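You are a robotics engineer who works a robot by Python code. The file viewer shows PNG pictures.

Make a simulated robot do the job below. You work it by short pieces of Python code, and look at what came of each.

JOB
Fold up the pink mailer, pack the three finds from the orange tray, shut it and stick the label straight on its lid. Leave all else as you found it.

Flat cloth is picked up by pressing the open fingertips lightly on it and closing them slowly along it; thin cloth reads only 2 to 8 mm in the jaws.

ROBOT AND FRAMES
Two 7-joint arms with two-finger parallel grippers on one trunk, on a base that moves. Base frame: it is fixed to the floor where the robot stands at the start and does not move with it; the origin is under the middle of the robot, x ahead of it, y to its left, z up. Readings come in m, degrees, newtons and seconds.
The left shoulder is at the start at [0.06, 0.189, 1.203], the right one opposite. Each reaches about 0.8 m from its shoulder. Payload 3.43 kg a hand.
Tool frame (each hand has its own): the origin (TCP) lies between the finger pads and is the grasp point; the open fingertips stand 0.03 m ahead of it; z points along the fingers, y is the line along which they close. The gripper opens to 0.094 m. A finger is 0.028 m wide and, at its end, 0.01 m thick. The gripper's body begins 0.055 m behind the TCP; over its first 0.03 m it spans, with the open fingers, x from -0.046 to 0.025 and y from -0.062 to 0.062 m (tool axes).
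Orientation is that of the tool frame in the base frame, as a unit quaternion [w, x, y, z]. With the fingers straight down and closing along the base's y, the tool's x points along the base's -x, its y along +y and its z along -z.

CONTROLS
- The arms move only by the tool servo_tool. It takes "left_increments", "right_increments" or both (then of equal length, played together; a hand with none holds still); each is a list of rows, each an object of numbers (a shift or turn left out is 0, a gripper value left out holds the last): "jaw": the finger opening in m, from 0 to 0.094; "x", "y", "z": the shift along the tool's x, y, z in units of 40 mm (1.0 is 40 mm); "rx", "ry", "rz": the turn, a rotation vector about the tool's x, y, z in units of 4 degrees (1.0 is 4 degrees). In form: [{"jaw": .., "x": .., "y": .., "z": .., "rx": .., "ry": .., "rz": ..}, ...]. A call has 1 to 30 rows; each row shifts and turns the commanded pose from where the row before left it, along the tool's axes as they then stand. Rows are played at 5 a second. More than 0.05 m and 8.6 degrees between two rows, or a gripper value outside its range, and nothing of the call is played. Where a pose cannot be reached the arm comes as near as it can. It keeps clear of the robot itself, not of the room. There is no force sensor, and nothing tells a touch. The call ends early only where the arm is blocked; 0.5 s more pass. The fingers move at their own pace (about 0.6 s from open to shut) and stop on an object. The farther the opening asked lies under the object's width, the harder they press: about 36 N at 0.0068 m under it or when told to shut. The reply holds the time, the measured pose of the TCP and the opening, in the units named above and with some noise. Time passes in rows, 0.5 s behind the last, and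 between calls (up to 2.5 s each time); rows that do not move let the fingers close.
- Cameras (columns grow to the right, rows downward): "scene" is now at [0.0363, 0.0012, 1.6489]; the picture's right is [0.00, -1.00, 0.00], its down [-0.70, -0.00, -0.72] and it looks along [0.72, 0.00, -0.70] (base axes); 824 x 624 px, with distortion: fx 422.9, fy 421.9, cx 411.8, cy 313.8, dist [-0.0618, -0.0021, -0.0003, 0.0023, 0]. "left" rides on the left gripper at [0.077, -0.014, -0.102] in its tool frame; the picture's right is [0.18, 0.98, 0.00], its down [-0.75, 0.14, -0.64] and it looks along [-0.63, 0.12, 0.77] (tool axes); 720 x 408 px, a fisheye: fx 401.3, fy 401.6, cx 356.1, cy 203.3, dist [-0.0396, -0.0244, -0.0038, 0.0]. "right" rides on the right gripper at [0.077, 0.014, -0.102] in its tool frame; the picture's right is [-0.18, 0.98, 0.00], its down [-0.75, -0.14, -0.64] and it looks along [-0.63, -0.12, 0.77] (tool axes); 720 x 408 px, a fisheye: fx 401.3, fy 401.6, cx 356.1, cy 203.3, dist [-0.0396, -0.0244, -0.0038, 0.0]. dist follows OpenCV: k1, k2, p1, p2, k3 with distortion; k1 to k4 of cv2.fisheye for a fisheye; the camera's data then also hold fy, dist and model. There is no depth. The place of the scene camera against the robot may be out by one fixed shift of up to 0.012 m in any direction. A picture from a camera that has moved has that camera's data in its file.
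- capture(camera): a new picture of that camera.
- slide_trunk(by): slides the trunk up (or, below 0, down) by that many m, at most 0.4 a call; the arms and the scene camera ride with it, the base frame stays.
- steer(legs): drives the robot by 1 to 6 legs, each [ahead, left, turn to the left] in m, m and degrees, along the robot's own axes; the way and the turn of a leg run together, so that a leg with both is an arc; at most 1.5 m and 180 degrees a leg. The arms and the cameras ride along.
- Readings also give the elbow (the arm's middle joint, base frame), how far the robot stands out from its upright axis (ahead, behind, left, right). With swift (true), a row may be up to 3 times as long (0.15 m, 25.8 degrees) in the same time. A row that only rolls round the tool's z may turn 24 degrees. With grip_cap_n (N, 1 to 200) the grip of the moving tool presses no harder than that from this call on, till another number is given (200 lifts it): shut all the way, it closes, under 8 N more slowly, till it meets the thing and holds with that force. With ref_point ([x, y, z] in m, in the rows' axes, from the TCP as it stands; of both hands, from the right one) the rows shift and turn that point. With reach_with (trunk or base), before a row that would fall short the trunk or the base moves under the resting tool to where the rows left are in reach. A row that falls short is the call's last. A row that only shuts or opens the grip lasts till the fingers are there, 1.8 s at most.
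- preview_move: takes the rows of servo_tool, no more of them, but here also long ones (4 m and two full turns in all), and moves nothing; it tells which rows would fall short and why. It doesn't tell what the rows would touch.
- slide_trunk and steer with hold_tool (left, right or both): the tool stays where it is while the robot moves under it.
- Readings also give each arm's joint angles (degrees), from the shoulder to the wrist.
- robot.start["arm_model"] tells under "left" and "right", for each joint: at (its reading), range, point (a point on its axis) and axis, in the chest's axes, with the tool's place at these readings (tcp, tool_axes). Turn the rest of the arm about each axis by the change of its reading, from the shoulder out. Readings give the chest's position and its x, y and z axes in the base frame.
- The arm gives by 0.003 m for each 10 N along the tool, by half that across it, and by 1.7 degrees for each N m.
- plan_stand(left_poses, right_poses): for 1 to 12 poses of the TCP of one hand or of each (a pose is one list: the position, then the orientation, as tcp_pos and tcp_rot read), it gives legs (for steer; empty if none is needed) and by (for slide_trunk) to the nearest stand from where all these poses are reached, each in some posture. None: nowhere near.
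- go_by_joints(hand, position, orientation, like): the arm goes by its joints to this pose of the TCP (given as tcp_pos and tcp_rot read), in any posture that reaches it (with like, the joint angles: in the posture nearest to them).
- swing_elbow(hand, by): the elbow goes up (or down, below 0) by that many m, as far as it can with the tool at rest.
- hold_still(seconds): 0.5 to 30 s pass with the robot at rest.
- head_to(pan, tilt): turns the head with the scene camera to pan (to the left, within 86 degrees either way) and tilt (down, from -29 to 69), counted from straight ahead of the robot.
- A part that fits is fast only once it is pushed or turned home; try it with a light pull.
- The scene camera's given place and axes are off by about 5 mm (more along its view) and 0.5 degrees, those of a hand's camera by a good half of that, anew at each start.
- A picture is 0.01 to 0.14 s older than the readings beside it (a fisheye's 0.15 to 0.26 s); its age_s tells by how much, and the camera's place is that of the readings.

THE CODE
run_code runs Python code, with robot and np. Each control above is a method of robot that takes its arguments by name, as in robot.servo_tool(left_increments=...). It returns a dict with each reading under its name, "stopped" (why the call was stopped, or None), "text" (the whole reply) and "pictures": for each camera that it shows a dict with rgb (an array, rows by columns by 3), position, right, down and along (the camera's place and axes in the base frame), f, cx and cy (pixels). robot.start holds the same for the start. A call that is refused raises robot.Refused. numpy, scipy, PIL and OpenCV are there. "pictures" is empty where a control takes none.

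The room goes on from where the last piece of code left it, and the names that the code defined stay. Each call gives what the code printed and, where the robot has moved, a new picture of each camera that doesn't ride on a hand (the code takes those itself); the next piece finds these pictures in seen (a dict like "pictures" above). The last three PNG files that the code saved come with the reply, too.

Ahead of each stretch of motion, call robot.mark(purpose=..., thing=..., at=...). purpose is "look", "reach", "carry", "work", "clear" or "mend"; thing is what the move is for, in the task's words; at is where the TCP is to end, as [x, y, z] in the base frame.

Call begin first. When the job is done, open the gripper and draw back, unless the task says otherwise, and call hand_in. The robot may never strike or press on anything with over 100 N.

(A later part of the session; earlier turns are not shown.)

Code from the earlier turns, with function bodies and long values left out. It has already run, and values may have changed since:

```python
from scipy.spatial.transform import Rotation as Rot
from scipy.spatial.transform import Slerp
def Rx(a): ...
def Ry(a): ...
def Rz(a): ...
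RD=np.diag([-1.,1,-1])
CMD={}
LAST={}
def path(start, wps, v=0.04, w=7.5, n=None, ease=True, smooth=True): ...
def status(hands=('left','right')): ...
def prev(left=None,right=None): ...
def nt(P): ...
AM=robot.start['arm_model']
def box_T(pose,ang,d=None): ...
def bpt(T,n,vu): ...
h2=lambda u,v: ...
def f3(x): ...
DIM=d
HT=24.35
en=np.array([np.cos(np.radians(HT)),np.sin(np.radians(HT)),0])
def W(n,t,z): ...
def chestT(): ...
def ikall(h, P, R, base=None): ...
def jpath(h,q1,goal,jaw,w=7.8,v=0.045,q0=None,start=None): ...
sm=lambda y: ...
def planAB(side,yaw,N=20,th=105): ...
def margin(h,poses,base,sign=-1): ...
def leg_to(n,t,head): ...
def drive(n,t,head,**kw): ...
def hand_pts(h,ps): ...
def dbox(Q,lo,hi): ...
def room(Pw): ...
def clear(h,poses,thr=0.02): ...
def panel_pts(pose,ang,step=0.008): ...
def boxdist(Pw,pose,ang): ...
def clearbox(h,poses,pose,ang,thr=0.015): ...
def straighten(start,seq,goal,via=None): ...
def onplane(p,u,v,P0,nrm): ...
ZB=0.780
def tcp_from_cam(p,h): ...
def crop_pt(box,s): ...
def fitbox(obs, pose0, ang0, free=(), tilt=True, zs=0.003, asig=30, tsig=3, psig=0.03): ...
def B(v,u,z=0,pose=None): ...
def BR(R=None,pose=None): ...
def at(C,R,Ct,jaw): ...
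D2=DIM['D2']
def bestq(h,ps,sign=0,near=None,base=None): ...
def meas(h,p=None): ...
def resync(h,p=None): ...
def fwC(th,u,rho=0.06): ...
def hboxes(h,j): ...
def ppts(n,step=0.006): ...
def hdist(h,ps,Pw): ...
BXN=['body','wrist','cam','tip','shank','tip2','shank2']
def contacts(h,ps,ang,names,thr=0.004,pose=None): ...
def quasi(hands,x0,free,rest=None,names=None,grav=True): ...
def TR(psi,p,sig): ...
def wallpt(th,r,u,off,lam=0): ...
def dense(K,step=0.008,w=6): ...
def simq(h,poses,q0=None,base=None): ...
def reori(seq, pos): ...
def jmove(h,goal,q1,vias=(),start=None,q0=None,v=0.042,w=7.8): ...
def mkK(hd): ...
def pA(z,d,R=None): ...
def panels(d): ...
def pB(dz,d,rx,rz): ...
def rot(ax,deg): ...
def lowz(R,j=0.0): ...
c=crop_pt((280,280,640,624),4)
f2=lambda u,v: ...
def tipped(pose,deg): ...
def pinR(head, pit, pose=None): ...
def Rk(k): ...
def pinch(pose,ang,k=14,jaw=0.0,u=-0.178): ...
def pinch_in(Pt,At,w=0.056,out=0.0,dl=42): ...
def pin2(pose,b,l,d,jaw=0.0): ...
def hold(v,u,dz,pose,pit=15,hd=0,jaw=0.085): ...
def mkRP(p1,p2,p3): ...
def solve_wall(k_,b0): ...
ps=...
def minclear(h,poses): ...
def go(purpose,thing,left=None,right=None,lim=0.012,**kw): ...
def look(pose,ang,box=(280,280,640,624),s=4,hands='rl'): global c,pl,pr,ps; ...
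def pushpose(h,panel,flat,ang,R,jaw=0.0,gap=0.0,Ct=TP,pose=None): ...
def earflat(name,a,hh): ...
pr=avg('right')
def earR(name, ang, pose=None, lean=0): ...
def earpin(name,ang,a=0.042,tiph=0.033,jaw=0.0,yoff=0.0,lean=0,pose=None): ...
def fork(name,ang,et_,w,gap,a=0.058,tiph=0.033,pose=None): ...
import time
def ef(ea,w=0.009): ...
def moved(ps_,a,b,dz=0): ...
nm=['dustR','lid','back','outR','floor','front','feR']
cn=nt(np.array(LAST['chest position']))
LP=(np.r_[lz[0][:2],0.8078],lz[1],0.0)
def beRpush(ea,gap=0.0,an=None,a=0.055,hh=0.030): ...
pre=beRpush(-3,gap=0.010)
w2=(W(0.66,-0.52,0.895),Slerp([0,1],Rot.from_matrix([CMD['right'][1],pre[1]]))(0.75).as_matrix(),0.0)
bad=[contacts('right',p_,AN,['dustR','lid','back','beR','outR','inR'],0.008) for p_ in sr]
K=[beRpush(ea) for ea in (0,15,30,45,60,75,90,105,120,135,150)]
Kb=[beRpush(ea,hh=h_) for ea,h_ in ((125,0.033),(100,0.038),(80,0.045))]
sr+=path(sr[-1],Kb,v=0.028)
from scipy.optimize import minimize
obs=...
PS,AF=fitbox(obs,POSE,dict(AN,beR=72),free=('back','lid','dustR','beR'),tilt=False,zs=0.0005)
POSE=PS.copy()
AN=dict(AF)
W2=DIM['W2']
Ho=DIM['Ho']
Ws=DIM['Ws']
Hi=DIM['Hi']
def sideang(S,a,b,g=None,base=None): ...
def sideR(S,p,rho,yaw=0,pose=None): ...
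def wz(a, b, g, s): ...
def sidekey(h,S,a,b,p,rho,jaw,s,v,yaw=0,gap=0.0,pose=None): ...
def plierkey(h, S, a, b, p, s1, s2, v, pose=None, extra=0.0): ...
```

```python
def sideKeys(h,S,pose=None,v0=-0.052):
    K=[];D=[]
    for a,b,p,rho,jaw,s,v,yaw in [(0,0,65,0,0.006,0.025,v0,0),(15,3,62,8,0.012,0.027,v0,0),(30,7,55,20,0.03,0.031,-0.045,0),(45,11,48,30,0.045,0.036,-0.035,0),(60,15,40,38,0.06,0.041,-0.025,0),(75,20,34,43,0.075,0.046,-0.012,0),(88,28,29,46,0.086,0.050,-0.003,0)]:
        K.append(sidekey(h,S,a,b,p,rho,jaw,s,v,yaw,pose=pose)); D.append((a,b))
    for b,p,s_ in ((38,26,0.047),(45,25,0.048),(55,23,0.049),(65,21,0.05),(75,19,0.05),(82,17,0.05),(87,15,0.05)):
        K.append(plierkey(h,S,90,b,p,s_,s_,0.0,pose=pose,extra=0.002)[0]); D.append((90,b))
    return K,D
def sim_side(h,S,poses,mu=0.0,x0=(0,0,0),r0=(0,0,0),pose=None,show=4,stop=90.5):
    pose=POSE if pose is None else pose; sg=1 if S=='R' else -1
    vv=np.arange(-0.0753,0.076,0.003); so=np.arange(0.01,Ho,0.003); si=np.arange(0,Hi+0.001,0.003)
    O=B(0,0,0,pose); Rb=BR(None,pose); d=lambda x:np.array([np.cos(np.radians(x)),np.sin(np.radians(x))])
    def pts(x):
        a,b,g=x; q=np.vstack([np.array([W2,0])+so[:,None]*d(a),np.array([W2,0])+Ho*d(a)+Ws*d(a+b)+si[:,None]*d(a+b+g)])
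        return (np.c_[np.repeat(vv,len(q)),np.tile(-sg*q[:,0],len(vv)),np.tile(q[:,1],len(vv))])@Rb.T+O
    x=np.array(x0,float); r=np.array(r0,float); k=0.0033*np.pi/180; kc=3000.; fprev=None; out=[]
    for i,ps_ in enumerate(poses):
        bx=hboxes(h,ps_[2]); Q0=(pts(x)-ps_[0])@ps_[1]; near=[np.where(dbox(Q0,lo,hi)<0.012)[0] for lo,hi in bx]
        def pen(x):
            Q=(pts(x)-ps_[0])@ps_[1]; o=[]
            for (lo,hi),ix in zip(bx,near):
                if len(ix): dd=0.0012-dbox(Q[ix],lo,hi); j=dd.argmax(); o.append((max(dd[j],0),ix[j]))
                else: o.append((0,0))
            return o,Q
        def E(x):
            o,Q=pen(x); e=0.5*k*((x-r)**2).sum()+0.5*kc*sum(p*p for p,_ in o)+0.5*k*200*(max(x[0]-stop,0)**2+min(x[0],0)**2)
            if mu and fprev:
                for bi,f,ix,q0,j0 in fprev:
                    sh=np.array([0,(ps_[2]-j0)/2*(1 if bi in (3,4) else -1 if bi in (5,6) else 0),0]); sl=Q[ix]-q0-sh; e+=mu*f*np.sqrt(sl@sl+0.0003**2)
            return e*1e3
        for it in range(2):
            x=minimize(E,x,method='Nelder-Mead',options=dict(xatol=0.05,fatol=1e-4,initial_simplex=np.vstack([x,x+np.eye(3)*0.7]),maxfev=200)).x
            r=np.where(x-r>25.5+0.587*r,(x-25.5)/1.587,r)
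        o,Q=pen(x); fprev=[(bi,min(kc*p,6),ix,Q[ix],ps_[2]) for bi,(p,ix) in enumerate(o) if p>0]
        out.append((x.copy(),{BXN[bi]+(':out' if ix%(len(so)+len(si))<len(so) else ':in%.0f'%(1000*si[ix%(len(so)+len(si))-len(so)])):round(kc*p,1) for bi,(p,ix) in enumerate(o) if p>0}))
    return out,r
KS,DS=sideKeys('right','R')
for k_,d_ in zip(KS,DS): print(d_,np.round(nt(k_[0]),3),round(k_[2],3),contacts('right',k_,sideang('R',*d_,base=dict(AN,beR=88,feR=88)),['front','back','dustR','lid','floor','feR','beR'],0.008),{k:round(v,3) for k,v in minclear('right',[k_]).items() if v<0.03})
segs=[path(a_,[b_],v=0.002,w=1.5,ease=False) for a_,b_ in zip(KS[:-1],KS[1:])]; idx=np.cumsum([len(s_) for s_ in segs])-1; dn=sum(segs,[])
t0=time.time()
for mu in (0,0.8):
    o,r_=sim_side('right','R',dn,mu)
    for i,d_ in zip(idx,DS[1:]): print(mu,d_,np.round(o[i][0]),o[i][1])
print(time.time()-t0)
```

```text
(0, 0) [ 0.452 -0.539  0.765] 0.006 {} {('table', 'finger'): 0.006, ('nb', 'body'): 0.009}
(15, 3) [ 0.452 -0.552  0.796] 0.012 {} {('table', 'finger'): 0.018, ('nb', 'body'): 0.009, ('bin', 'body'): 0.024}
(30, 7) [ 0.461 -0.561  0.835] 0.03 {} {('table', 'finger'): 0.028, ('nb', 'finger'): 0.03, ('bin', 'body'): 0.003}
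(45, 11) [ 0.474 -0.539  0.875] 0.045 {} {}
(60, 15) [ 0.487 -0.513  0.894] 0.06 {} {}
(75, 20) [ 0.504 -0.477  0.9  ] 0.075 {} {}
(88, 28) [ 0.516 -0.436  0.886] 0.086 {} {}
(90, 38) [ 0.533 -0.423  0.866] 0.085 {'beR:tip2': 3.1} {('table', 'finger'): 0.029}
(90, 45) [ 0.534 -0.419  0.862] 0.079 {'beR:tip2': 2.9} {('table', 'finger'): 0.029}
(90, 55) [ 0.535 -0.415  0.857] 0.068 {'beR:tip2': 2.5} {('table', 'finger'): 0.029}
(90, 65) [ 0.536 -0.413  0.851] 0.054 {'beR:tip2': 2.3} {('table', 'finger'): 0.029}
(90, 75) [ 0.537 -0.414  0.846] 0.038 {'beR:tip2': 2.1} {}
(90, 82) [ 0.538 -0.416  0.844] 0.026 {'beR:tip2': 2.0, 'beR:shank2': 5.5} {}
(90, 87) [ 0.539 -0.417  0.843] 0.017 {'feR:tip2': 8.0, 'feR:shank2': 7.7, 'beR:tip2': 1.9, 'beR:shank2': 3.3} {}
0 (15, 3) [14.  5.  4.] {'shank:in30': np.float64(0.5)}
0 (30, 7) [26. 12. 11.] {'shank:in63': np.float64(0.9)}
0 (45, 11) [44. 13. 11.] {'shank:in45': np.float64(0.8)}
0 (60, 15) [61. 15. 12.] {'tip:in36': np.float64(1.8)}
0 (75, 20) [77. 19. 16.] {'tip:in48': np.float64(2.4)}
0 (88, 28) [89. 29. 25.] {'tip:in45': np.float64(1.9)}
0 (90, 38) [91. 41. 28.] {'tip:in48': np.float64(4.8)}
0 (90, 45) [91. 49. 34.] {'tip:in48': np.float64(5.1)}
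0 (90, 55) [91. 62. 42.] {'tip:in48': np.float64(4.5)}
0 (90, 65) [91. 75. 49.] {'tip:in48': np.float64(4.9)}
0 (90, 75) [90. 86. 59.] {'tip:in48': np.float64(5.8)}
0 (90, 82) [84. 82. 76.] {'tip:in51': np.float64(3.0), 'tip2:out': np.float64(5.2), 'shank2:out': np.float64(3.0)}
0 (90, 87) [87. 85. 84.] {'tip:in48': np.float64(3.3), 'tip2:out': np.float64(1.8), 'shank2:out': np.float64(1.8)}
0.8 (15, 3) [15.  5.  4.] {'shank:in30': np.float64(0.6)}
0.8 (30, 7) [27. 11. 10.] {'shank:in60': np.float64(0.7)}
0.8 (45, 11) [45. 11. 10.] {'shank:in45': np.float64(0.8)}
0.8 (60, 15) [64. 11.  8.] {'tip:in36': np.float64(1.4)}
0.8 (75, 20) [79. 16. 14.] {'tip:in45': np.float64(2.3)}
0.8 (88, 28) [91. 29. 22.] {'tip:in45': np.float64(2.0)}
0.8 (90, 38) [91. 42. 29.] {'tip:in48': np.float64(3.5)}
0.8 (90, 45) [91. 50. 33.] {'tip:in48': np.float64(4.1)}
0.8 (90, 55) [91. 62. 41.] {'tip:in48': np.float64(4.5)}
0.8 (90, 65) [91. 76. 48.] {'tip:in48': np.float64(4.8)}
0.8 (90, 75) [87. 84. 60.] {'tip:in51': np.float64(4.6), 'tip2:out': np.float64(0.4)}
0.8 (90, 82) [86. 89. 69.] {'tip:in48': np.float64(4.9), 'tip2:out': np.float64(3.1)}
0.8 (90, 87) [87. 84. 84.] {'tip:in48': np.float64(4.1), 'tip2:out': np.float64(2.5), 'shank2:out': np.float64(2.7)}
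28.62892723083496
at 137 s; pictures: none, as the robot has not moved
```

```python
def beR2(ea,gap=0.0,a=0.055,hh=0.032):
    f=np.clip((ea-73)/100,0,1); R=TR(72-32*f,28,0)
    return pushpose('right','beR',earflat('beR',a,hh),dict(AN,beR=ea),R,gap=gap)
for ea in (75,100,125,145,160,173):
    p_=beR2(ea); print(ea,np.round(nt(p_[0]),3),contacts('right',p_,dict(AN,beR=ea),nm,0.015),contacts('right',p_,dict(AN,beR=ea),['beR'],0.003))
def feRpush(ea,gap=0.0,a=0.052,hh=0.032,fr=None):
    f=np.clip((ea+34)/190,0,1); R=TR(45+55*f,26,0); fr=fr or np.interp(ea,[-34,20,90,160],[78,84,78,70])
    return pushpose('right','feR',earflat('feR',a,hh),dict(AN,feR=ea,front=fr,beR=90),R,gap=gap),dict(AN,feR=ea,front=fr,beR=90)
KF=[]
for ea in (-34,0,30,60,90,120,140,155):
    p_,an=feRpush(ea); KF.append(p_); print(ea,np.round(nt(p_[0]),3),contacts('right',p_,an,['front','beR','outR','floor','dustR'],0.015),contacts('right',p_,an,['feR'],0.003),{k:round(v,3) for k,v in minclear('right',[p_]).items() if v<0.03})
def sideKeys(h,S,pose=None,v0=-0.052):
    K=[];D=[]
    for a,b,p,rho,jaw,s,v,yaw in [(0,0,65,0,0.004,0.022,v0,-6),(15,3,62,0,0.004,0.024,v0,-4),(30,7,56,8,0.012,0.028,-0.047,0),(45,11,48,22,0.034,0.034,-0.037,0),(60,15,40,35,0.056,0.040,-0.025,0),(75,20,34,43,0.074,0.046,-0.012,0),(88,28,29,46,0.086,0.050,-0.003,0)]:
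        K.append(sidekey(h,S,a,b,p,rho,jaw,s,v,yaw,pose=pose)); D.append((a,b))
    for b,p,s_ in ((38,26,0.047),(45,25,0.048),(55,23,0.049),(65,21,0.05),(75,19,0.05),(82,17,0.05),(87,15,0.05)):
        K.append(plierkey(h,S,90,b,p,s_,s_,0.0,pose=pose,extra=0.002)[0]); D.append((90,b))
    return K,D
KS,DS=sideKeys('right','R')
print({k:round(v,3) for k,v in minclear('right',dense(KS[:5])).items() if v<0.04})
for db,zc in ((-0.14,1.206),(-0.17,1.206),(-0.20,1.206),(-0.17,1.25)):
    base=(cn[0]+db,cn[1],zc,HT); print('base',db,zc)
    for nm_,k_,h_,sg_ in [('fe0',KF[0],'right',-1),('fe90',KF[4],'right',-1),('fe155',KF[-1],'right',-1),('s0',KS[0],'right',-1),('s3',KS[3],'right',-1),('s6',KS[6],'right',-1),('s10',KS[10],'right',-1),('s13',KS[13],'right',-1),('L',CMD['left'],'left',1)]:
        sols=[s_ for s_ in ikall(h_,k_[0],k_[1],base) if s_[0][5]*sg_>=0]
        print('  ',nm_,(np.round(max(sols,key=lambda s_:s_[1])[0]),round(max(s_[1] for s_ in sols))) if sols else None)
print(AM['right']['range'])
```

```text
75 [ 0.557 -0.458  0.837] {} {'beR:tip': 0.9, 'beR:shank': 2.4}
100 [ 0.55  -0.433  0.837] {} {'beR:tip': 0.9}
125 [ 0.551 -0.411  0.837] {} {'beR:tip': 1.0}
145 [ 0.56  -0.394  0.837] {} {'beR:tip': 0.9}
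160 [ 0.57  -0.383  0.838] {} {'beR:tip': 0.9}
173 [ 0.582 -0.376  0.838] {'dustR:body': 5.7, 'back:tip': 7.2, 'back:shank': 14.5} {'beR:tip': 0.9}
-34 [ 0.389 -0.455  0.828] {} {'feR:shank': 0.9} {}
0 [ 0.426 -0.48   0.836] {} {'feR:tip': 1.2} {}
30 [ 0.455 -0.482  0.84 ] {} {'feR:tip': 1.1} {}
60 [ 0.481 -0.468  0.845] {} {'feR:tip': 1.2, 'feR:shank': 2.4} {}
90 [ 0.496 -0.441  0.849] {} {'feR:tip': 1.2} {}
120 [ 0.496 -0.418  0.852] {} {'feR:tip': 0.8} {}
140 [ 0.489 -0.401  0.851] {} {'feR:tip': 1.0} {}
155 [ 0.479 -0.39   0.849] {} {'feR:tip': 1.1} {}
{('table', 'finger'): 0.006, ('nb', 'body'): 0.018, ('bin', 'body'): 0.029}
base -0.14 1.206
   fe0 (array([ 15.,  44.,  48., 104., -39., -37.,  22.]), 43)
   fe90 (array([  11.,   56.,   24.,   89., -112.,  -28.,  106.]), 50)
   fe155 (array([   3.,   59.,   18.,   91., -122.,  -30.,  123.]), 42)
   s0 (array([ 17.,  72.,  66.,  63.,  -9., -85.,  -3.]), 29)
   s3 (array([ 30.,  45.,  48., 100., -41., -60.,  18.]), 47)
   s6 (array([ 18.,  51.,  36.,  92., -71., -52.,  67.]), 55)
   s10 (array([  5.,  50.,  36.,  86., -65., -28.,  67.]), 59)
   s13 (array([ -5.,  48.,  36.,  81., -68.,  -1.,  74.]), 56)
   L (array([-12.,  75.,   6.,  73.,   0.,  26.,  12.]), 29)
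base -0.17 1.206
   fe0 (array([ 13.,  43.,  48.,  99., -43., -32.,  30.]), 47)
   fe90 (array([  10.,   60.,   18.,   85., -120.,  -30.,  115.]), 44)
   fe155 (array([   3.,   64.,   12.,   87., -129.,  -33.,  131.]), 35)
   s0 (array([ 14.,  73.,  60.,  64.,  -7., -82.,  -2.]), 33)
   s3 (array([ 27.,  48.,  42.,  98., -40., -58.,  22.]), 49)
   s6 (array([ 17.,  52.,  36.,  85., -74., -50.,  74.]), 59)
   s10 (array([  5.,  52.,  36.,  78., -76., -25.,  80.]), 59)
   s13 (array([  -5.,   62.,   12.,   89., -130.,   -2.,  137.]), 34)
   L (array([-11.,  81.,   0.,  66.,   0.,  33.,  11.]), 22)
base -0.2 1.206
   fe0 (array([ 12.,  47.,  42.,  97., -48., -29.,  36.]), 50)
   fe90 (array([   9.,   66.,   12.,   80., -127.,  -33.,  124.]), 37)
   fe155 (array([   2.,   69.,    6.,   82., -135.,  -37.,  139.]), 29)
   s0 (array([ 12.,  75.,  54.,  65.,  -5., -78.,  -1.]), 37)
   s3 (array([ 24.,  48.,  42.,  93., -40., -54.,  26.]), 53)
   s6 (array([ 16.,  54.,  36.,  77., -77., -48.,  81.]), 59)
   s10 (array([  4.,  54.,  36.,  69., -89., -24.,  95.]), 59)
   s13 None
   L (array([-11.,  92., -12.,  59.,   0.,  41.,  10.]), 14)
base -0.17 1.25
   fe0 (array([ 13.,  56.,  42.,  95., -40., -35.,  25.]), 52)
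   fe90 (array([  10.,   65.,   24.,   75., -119.,  -30.,  114.]), 45)
   fe155 (array([   3.,   72.,   12.,   81., -127.,  -32.,  129.]), 37)
   s0 (array([ 14.,  83.,  60.,  50.,  -7., -78.,  -2.]), 35)
   s3 (array([ 27.,  57.,  42.,  91., -39., -59.,  20.]), 53)
   s6 (array([ 17.,  61.,  36.,  78., -72., -51.,  72.]), 59)
   s10 (array([  5.,  60.,  36.,  71., -72., -26.,  76.]), 59)
   s13 (array([ -5.,  67.,  18.,  80., -94.,  -1., 100.]), 44)
   L (array([-11.,  89.,   0.,  58.,   0.,  33.,  11.]), 22)
[[-129.0, 129.0], [-18.0, 155.0], [-26.0, 95.0], [2.0, 147.0], [-164.0, 164.0], [-115.0, 55.0], [-172.0, 172.0]]
at 137 s; pictures: none, as the robot has not moved
```

```python
def beR2(ea,gap=0.0,a=0.055,hh=0.032):
    f=np.clip((ea-73)/100,0,1); R=TR(68-38*f,28+3*f,0)
    return pushpose('right','beR',earflat('beR',a,hh),dict(AN,beR=ea),R,gap=gap)
K=[beR2(ea) for ea in (76,100,125,145,160,174)]
sr=path(CMD['right'],K,v=0.018)
Kb=[beR2(ea,hh=h_) for ea,h_ in ((150,0.035),(122,0.042),(96,0.052))]
up=(W(0.53,-0.455,0.915),TR(45,26,0),0.0)
sr+=path(sr[-1],Kb+[up],v=0.03)
print(len(sr),[contacts('right',p_,AN,['dustR','lid','back'],0.006) for p_ in sr])
r=go('work','right back ear of the pink mailer',right=sr)
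AN['beR']=90
look(POSE,AN,hands='r')
```

```text
15 [{}, {}, {}, {}, {}, {}, {}, {}, {}, {}, {}, {}, {}, {}, {}]
every row is in reach
t 140.1 rows 15
right pos [ 0.6693 -0.1971  0.9184] err mm [-1.2 -1.1  3.4] rot err [0.1 0.1 0.1] jaw 0.0 q [15.0, 7.8, 67.8, 103.2, -60.9, -25.4, 47.2]
at 140 s; pictures: scene, s.png, r.png
```

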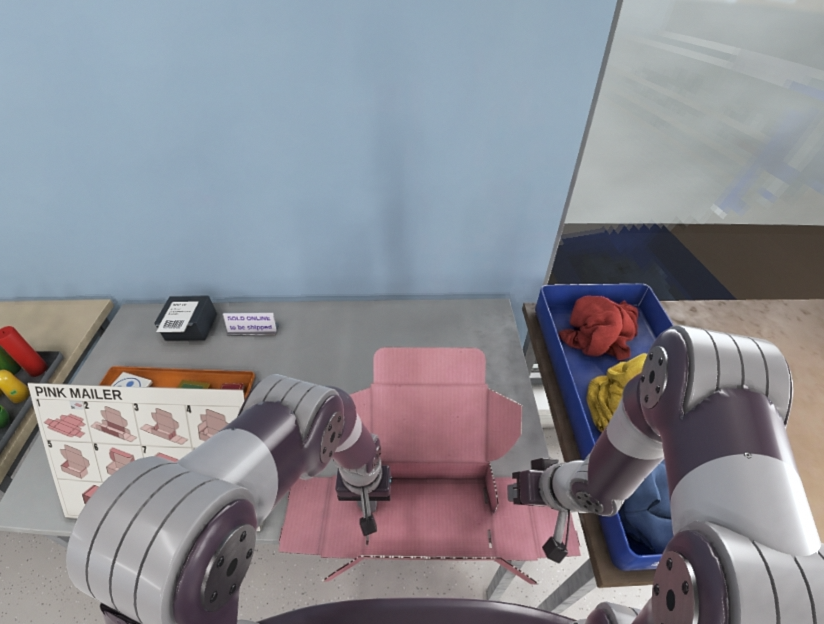

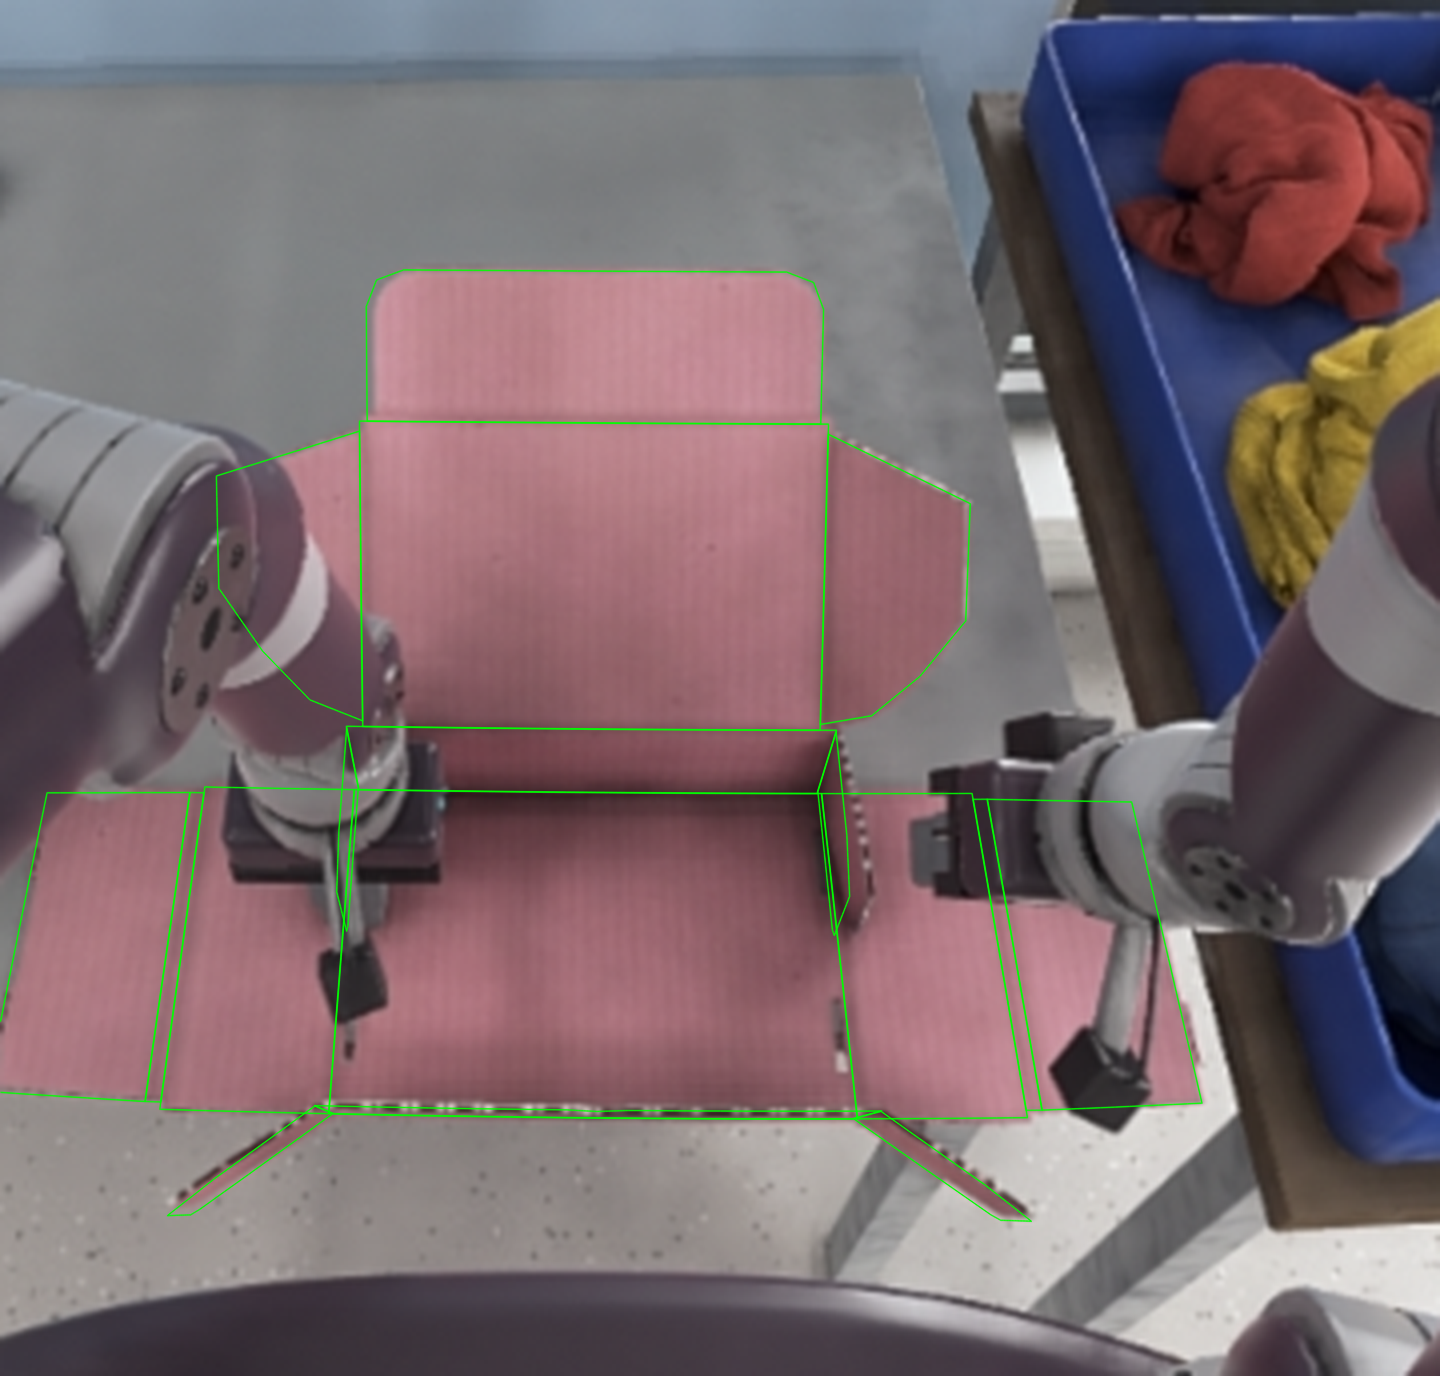

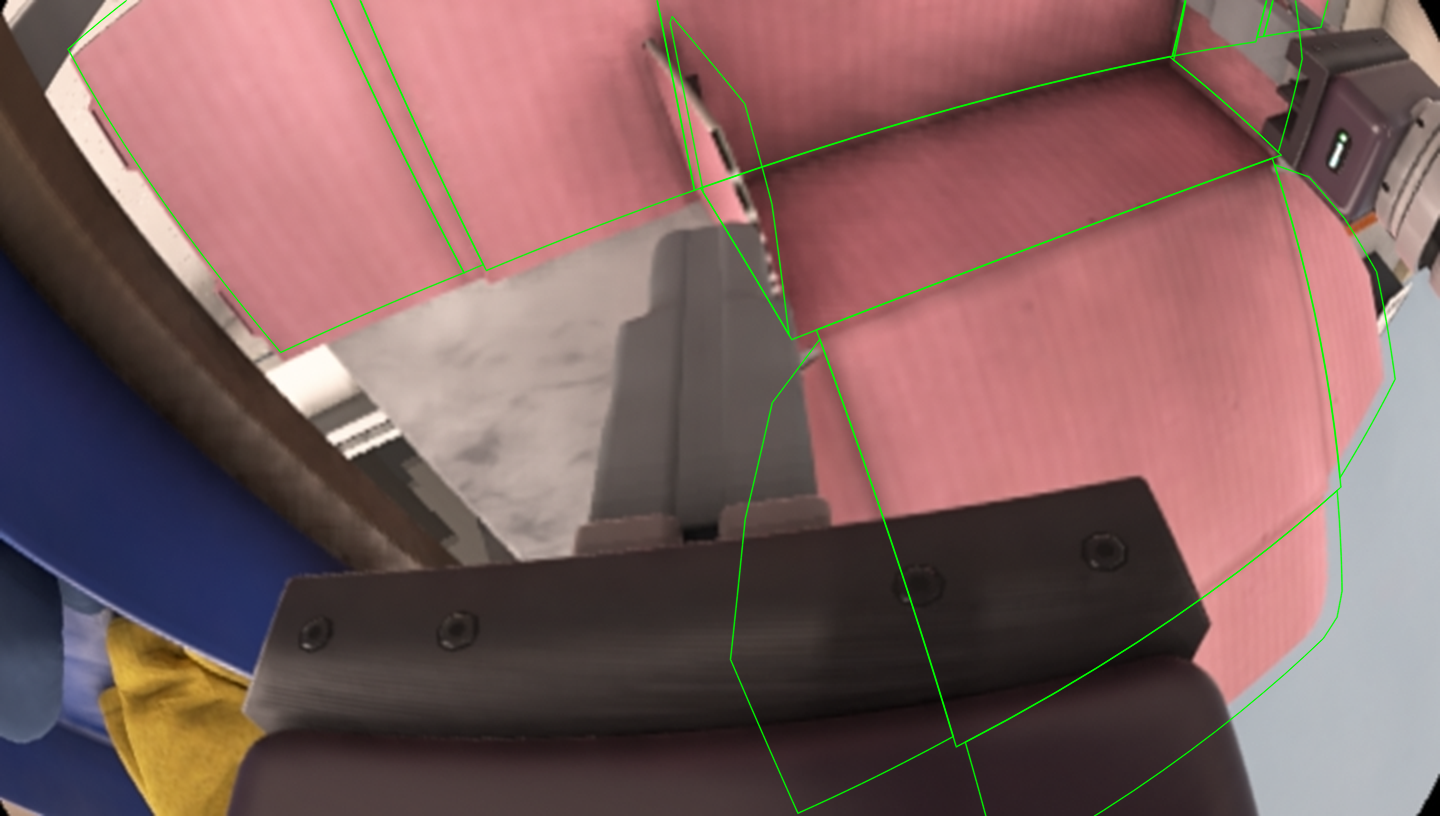

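```python
AN['beR']=82
LUP=(np.r_[LP[0][:2],0.8142],LP[1],0.0)
r=go('work','left back ear of the pink mailer',left=[LUP])
b=LAST['robot x, y, heading']; bn=nt([b[0],b[1],0]); print(bn,b[2])
robot.mark(purpose='reach',thing='right front ear of the pink mailer',at=list(map(float,CMD['right'][0]-0.14*en)))
r=drive(bn[0]-0.14,bn[1],b[2],hold_tool='left')
print(r['text'])
status()
look(POSE,AN,box=(280,240,640,584),hands='rl')
```

```text
every row is in reach
t 140.7 rows 1
left pos [0.5835 0.0667 0.815 ] err mm [-1.3 -0.3  0.8] rot err [ 0.1 -0.1 -0.1] jaw 0.0062 q [-17.4, 28.9, 77.2, 58.5, -0.2, 15.2, 17.5]
[ 0.1907 -0.2714  0.    ] 24.2
stopped None base nt [ 0.0495 -0.2736  0.    ] 24.2 chest [0.1586, -0.2266, 1.209] [0.56, 0.243, 0.266, 0.307]
clock: 143.9
left_tcp_pos: [0.587, 0.0672, 0.814]
left_tcp_rot: [0.001, -0.209, 0.978, 0.0]
left_opening: 0.0062
left_joint angles: [-12.2, 56.1, 51.3, 36.3, 0.0, 36.1, 12.2]
left_elbow: [0.4003, 0.0294, 1.217]
right_tcp_pos: [0.5443, -0.2553, 0.9185]
right_tcp_rot: [0.123, -0.196, 0.954, 0.188]
right_opening: 0.0
right_joint angles: [15.1, 7.8, 67.7, 103.4, -61.1, -25.4, 47.2]
right_elbow: [0.4685, -0.3428, 1.3704]
trunk travel left (down, up): [-0.781, 0.209]
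robot x, y, heading: [0.1579, -0.2288, 24.2]
stands out: [0.56, 0.243, 0.266, 0.307]
chest position: [0.1586, -0.2266, 1.209]
chest axes: [[0.9122, 0.4097, -0.0009], [-0.4097, 0.9122, 0.0005], [0.001, -0.0001, 1.0]]
head pan, tilt: [0.2, 44.1]
left pos [0.587  0.0672 0.814 ] err mm [0. 0. 0.] rot err [0. 0. 0.] jaw 0.0062 q [-12.2, 56.1, 51.3, 36.3, 0.0, 36.1, 12.2]
right pos [ 0.5443 -0.2553  0.9185] err mm [0. 0. 0.] rot err [0. 0. 0.] jaw 0.0 q [15.1, 7.8, 67.7, 103.4, -61.1, -25.4, 47.2]
at 144 s; pictures: scene, s.png, r.png, l.png
```

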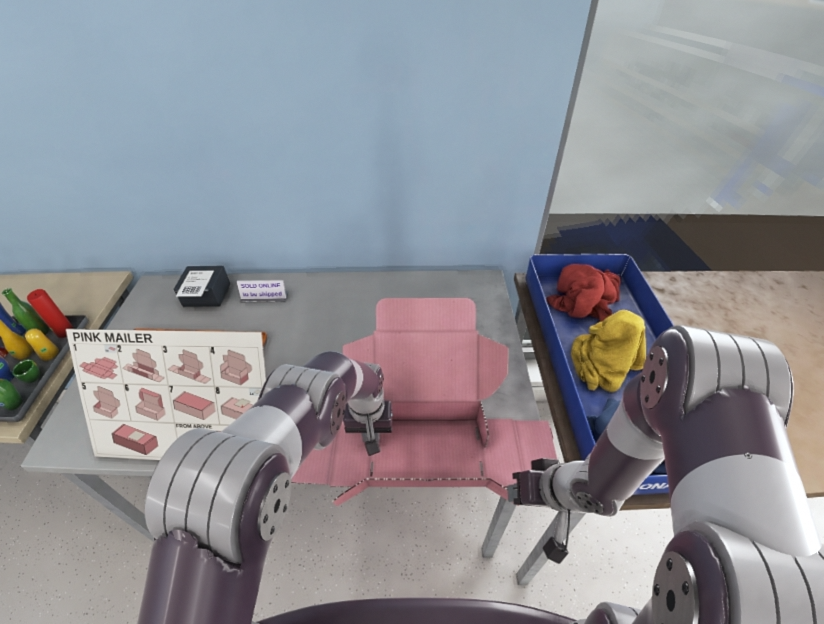

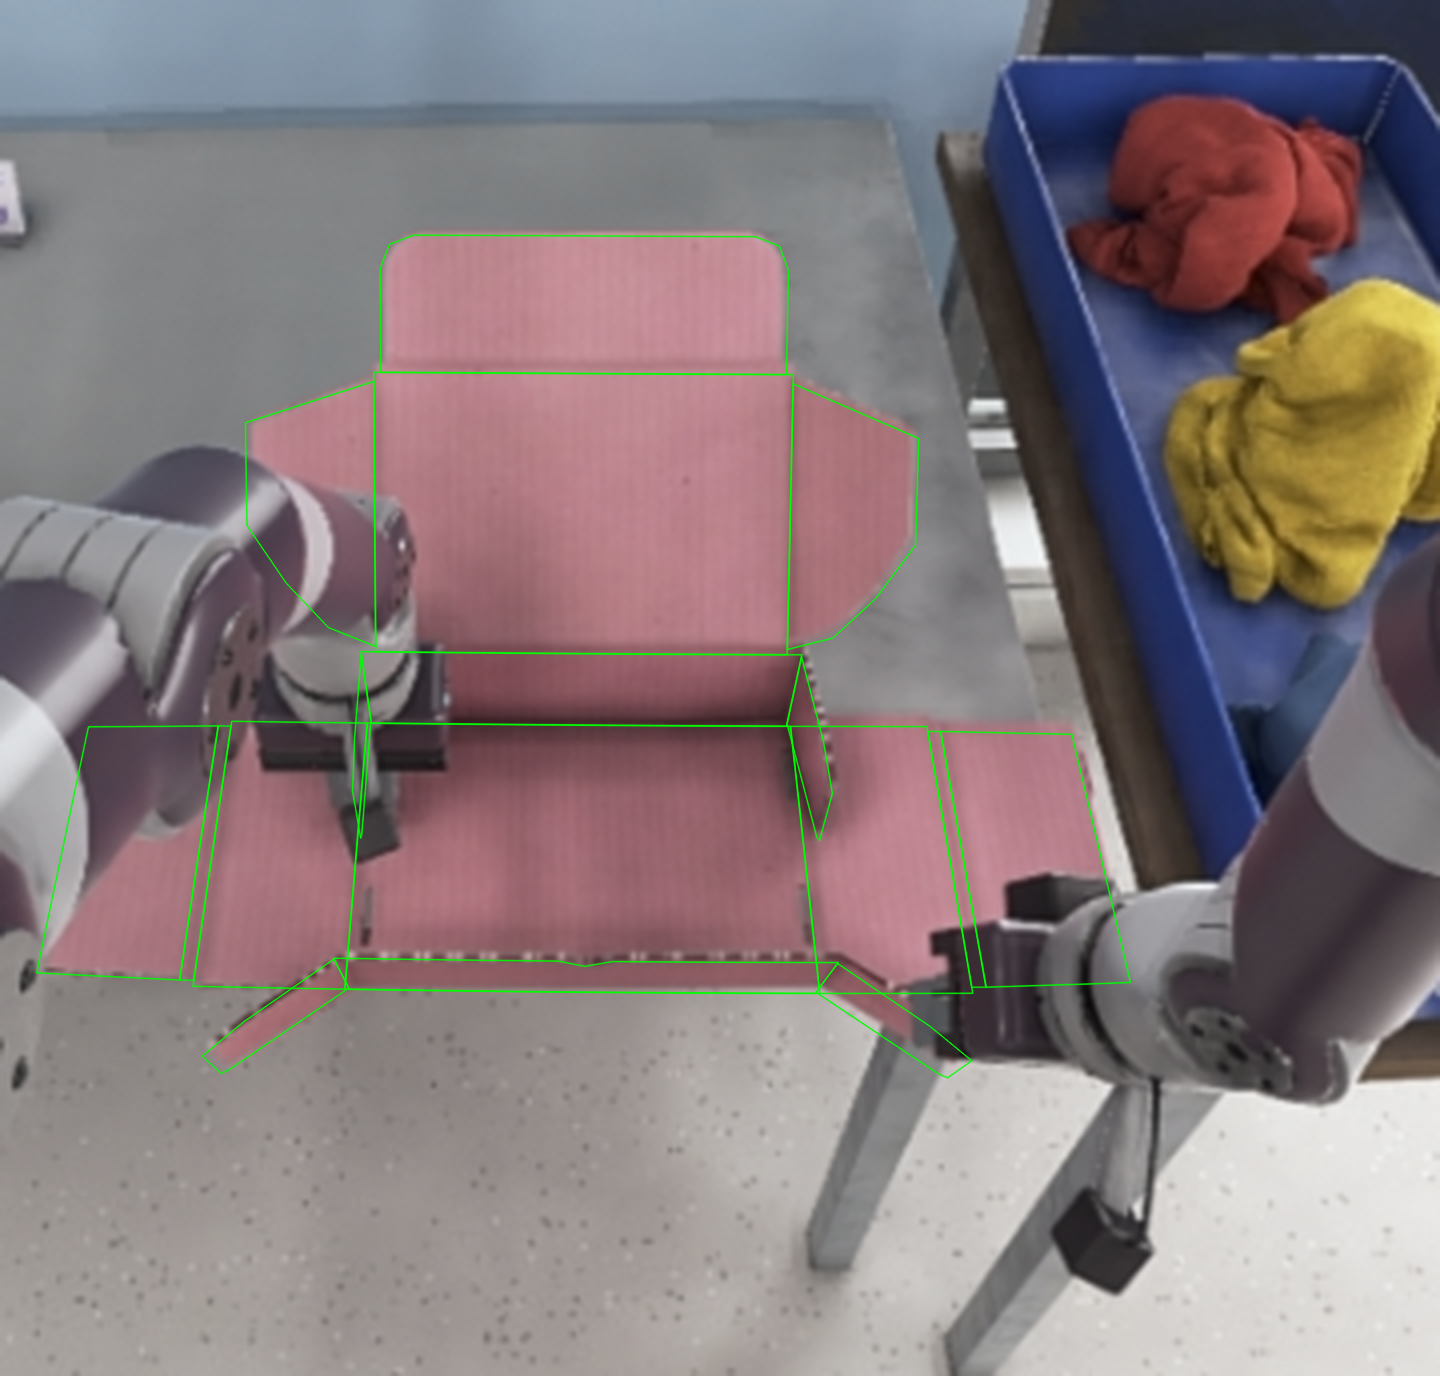

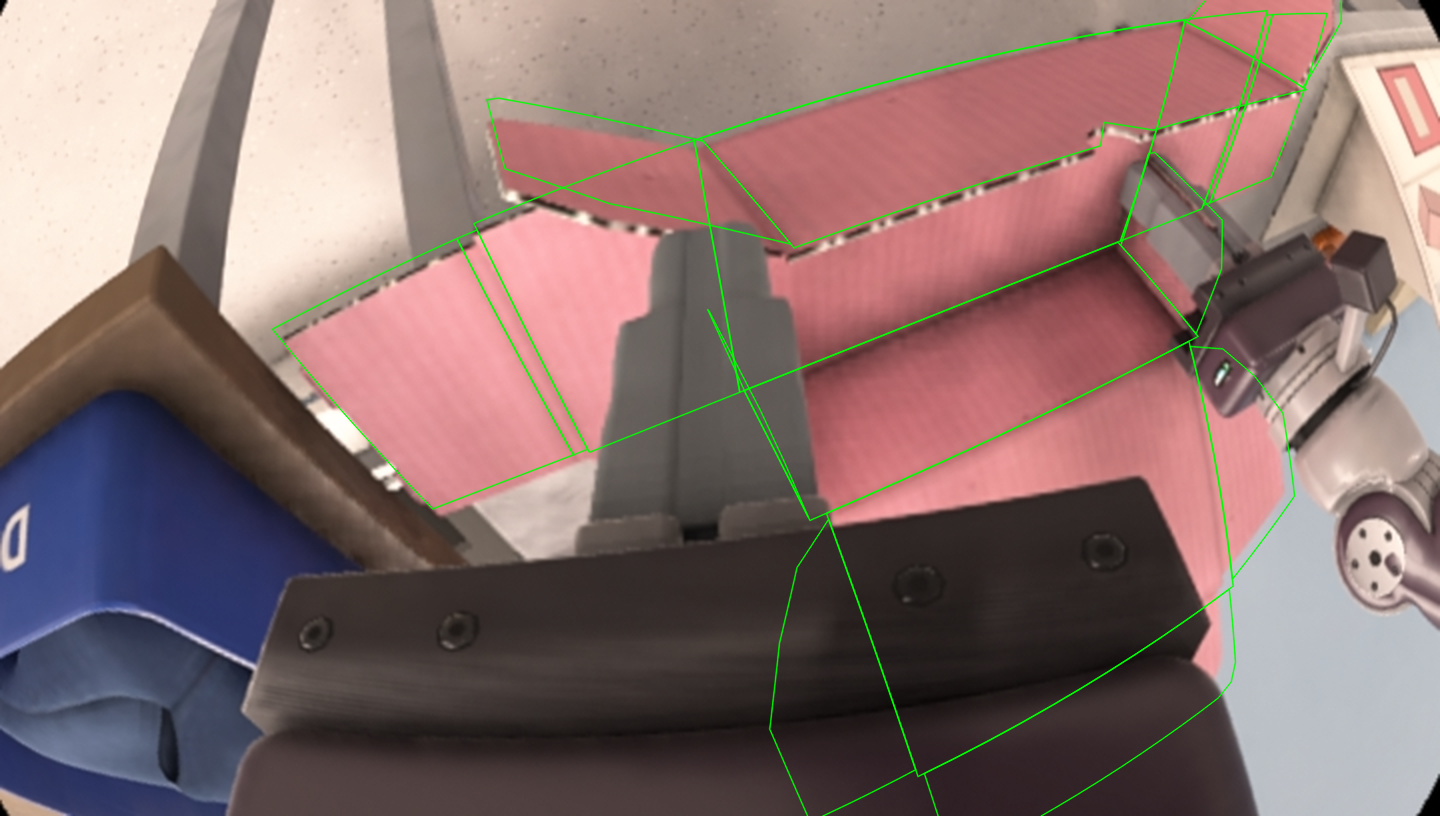

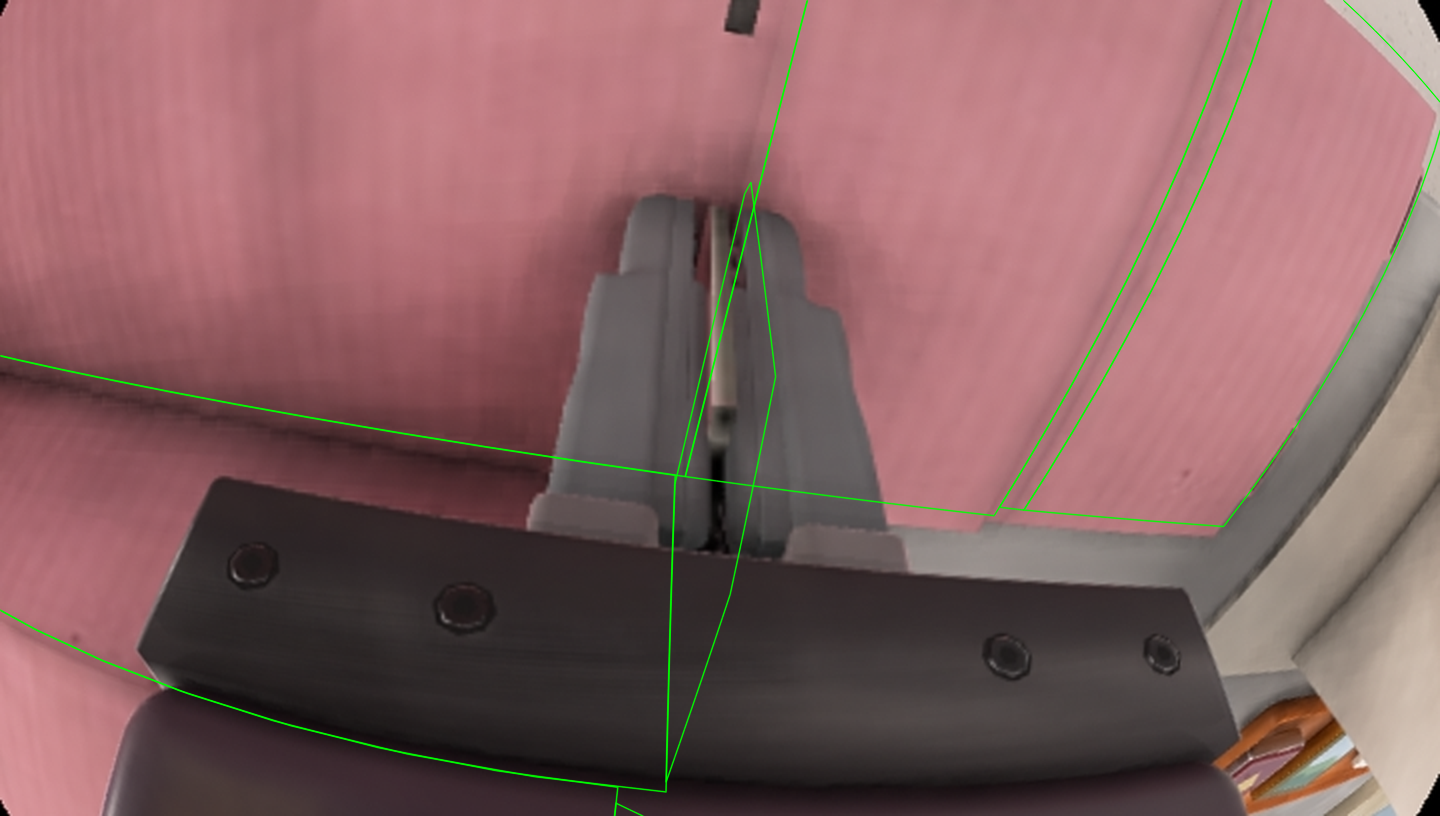

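```python
print(CMD['left'][2],CMD['right'][2]); CMD['left'][2]=0.0; CMD['right'][2]=0.0
print(np.round(panels(DIM)['front'][3],3).tolist())
obs=[(ps,'inR',2,c(1072,724)),(ps,'outR',2,c(928,716)),(ps,'inL',1,c(38,968)),(ps,'outL',1,c(194,984)),(ps,'feL',3,c(205,1051)),(ps,'beR',3,c(835,784)),
 (pr,'inR',1,h2(283,341)),(pr,'inR',2,h2(436,514)),(pr,'feR',3,h2(507,197)),(pr,'feR',2,h2(492,122)),(pr,'feR',5,h2(787,257)),(pr,'floor',[-D2,-W2],h2(697,146))]
PS,AF=fitbox(obs,POSE,AN,free=('front','feR','feL','beR'),tilt=False,zs=0.0005)
POSE=PS.copy(); POSE[2]=ZB; AN=dict(AF)
def feRpush(ea,gap=0.0,a=0.052,hh=0.032,fr=None):
    f=np.clip((ea+34)/190,0,1); R=TR(45+45*f,26,0); fr=fr or np.interp(ea,[-34,20,90,160],[78,84,78,71])
    an=dict(AN,feR=ea,front=fr); return pushpose('right','feR',earflat('feR',a,hh),an,R,gap=gap),an
KF=[]
for ea in (-30,0,30,60,90,120,140,155):
    p_,an=feRpush(ea); KF.append(p_); print(ea,np.round(nt(p_[0]),3),contacts('right',p_,an,['front','beR','outR','floor','dustR'],0.015),contacts('right',p_,an,['feR'],0.003))
pre=feRpush(AN['feR'],gap=0.010)[0]
sr=path(CMD['right'],[(W(0.372,-0.452,0.885),pre[1],0.0),pre],v=0.03)
print([contacts('right',p_,AN,['feR','front'],0.008) for p_ in sr])
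prev(right=sr+path(pre,KF,v=0.02))
```

```text
0.0 0.0
[[-0.08, 0.121], [-0.158, 0.121], [-0.158, 0.013], [-0.146, 0.0], [-0.158, -0.013], [-0.158, -0.121], [-0.08, -0.121]]
[[-1.2, 0.1], [-1.2, 0.4], [-0.2, 0.1], [-0.1, -0.9], [-0.0, 0.0], [-0.0, -0.2], [-1.4, -1.0], [1.5, -0.5], [-0.0, -0.3], [-1.8, 0.1], [1.8, 0.2], [-0.8, 2.6]]
nt [ 0.5404 -0.2977  0.7799] skew -0.8 tilt [-0. -0.] {'front': (77.6, 0.4), 'feR': (-31.8, 0.4), 'feL': (-35.8, 1.1), 'beR': (79.9, 1.2)}
-30 [ 0.398 -0.46   0.829] {} {'feR:shank': 1.1}
0 [ 0.431 -0.48   0.836] {} {'feR:tip': 1.2}
30 [ 0.46  -0.482  0.84 ] {} {'feR:tip': 1.0}
60 [ 0.486 -0.467  0.845] {} {'feR:tip': 1.1, 'feR:shank': 2.5}
90 [ 0.5   -0.44   0.849] {} {'feR:tip': 0.9}
120 [ 0.499 -0.418  0.851] {} {'feR:tip': 0.9}
140 [ 0.493 -0.402  0.851] {} {'feR:tip': 1.1}
155 [ 0.482 -0.39   0.848] {} {'feR:tip': 0.9}
[{}, {}, {}, {}, {}]
every row is in reach
at 144 s; pictures: scene
```

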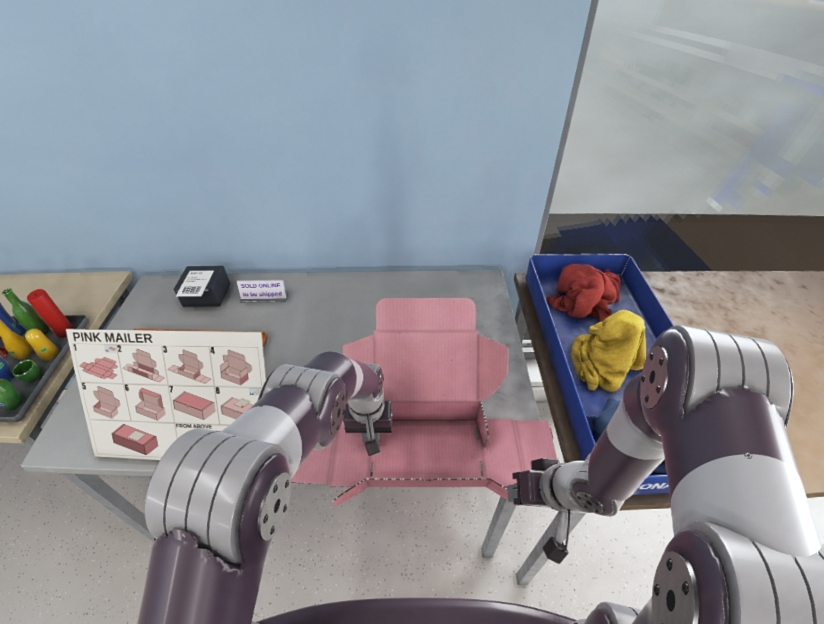

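```python
lz=CMD['left']; LP=(np.r_[lz[0][:2],0.8072],lz[1],0.0)
sl=[((lz[0]+LP[0])/2,LP[1],0.0),LP]
pre=feRpush(AN['feR'],gap=0.010)[0]
sr=path(CMD['right'],[(W(0.372,-0.452,0.885),pre[1],0.0),pre],v=0.03)
r=go('reach','right front ear of the pink mailer',left=sl,right=sr)
look(POSE,AN,box=(280,240,640,584),hands='r')
KF=[]
for ea,hh in ((-28,0.032),(0,0.030),(30,0.028),(60,0.026),(90,0.024),(120,0.022),(140,0.022),(155,0.022)):
    p_,an=feRpush(ea,hh=hh,a=0.055); KF.append(p_); print(ea,np.round(nt(p_[0]),3),contacts('right',p_,an,['front','beR','outR','floor','dustR'],0.015),contacts('right',p_,an,['feR'],0.01))
```

```text
every row is in reach
t 145.3 rows 5
left pos [0.5878 0.0676 0.8138] err mm [0.8 0.4 6.6] rot err [ 0.2 -0.3 -0.1] jaw 0.0062 q [-12.2, 56.9, 50.8, 35.8, 0.0, 36.1, 12.1]
right pos [ 0.5396 -0.2539  0.8236] err mm [-0.8 -1.6 -3.3] rot err [-0.1 -0.1  0.2] jaw 0.0 q [14.5, 24.7, 79.6, 80.8, -51.3, -28.8, 36.3]
-28 [ 0.399 -0.465  0.829] {} {'feR:tip': 4.3, 'feR:shank': 1.2}
0 [ 0.431 -0.483  0.835] {} {'feR:tip': 1.1, 'feR:shank': 4.2}
30 [ 0.462 -0.485  0.836] {} {'feR:tip': 1.1, 'feR:shank': 3.6}
60 [ 0.489 -0.47   0.839] {} {'feR:tip': 1.1, 'feR:shank': 3.2}
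90 [ 0.504 -0.441  0.842] {} {'feR:tip': 0.8, 'feR:shank': 4.9}
120 [ 0.504 -0.415  0.842] {} {'feR:tip': 0.9, 'feR:shank': 5.6}
140 [ 0.497 -0.399  0.842] {} {'feR:tip': 1.1, 'feR:shank': 8.0}
155 [ 0.486 -0.387  0.839] {} {'feR:tip': 1.0, 'feR:shank': 7.6}
at 145 s; pictures: scene, s.png, r.png
```

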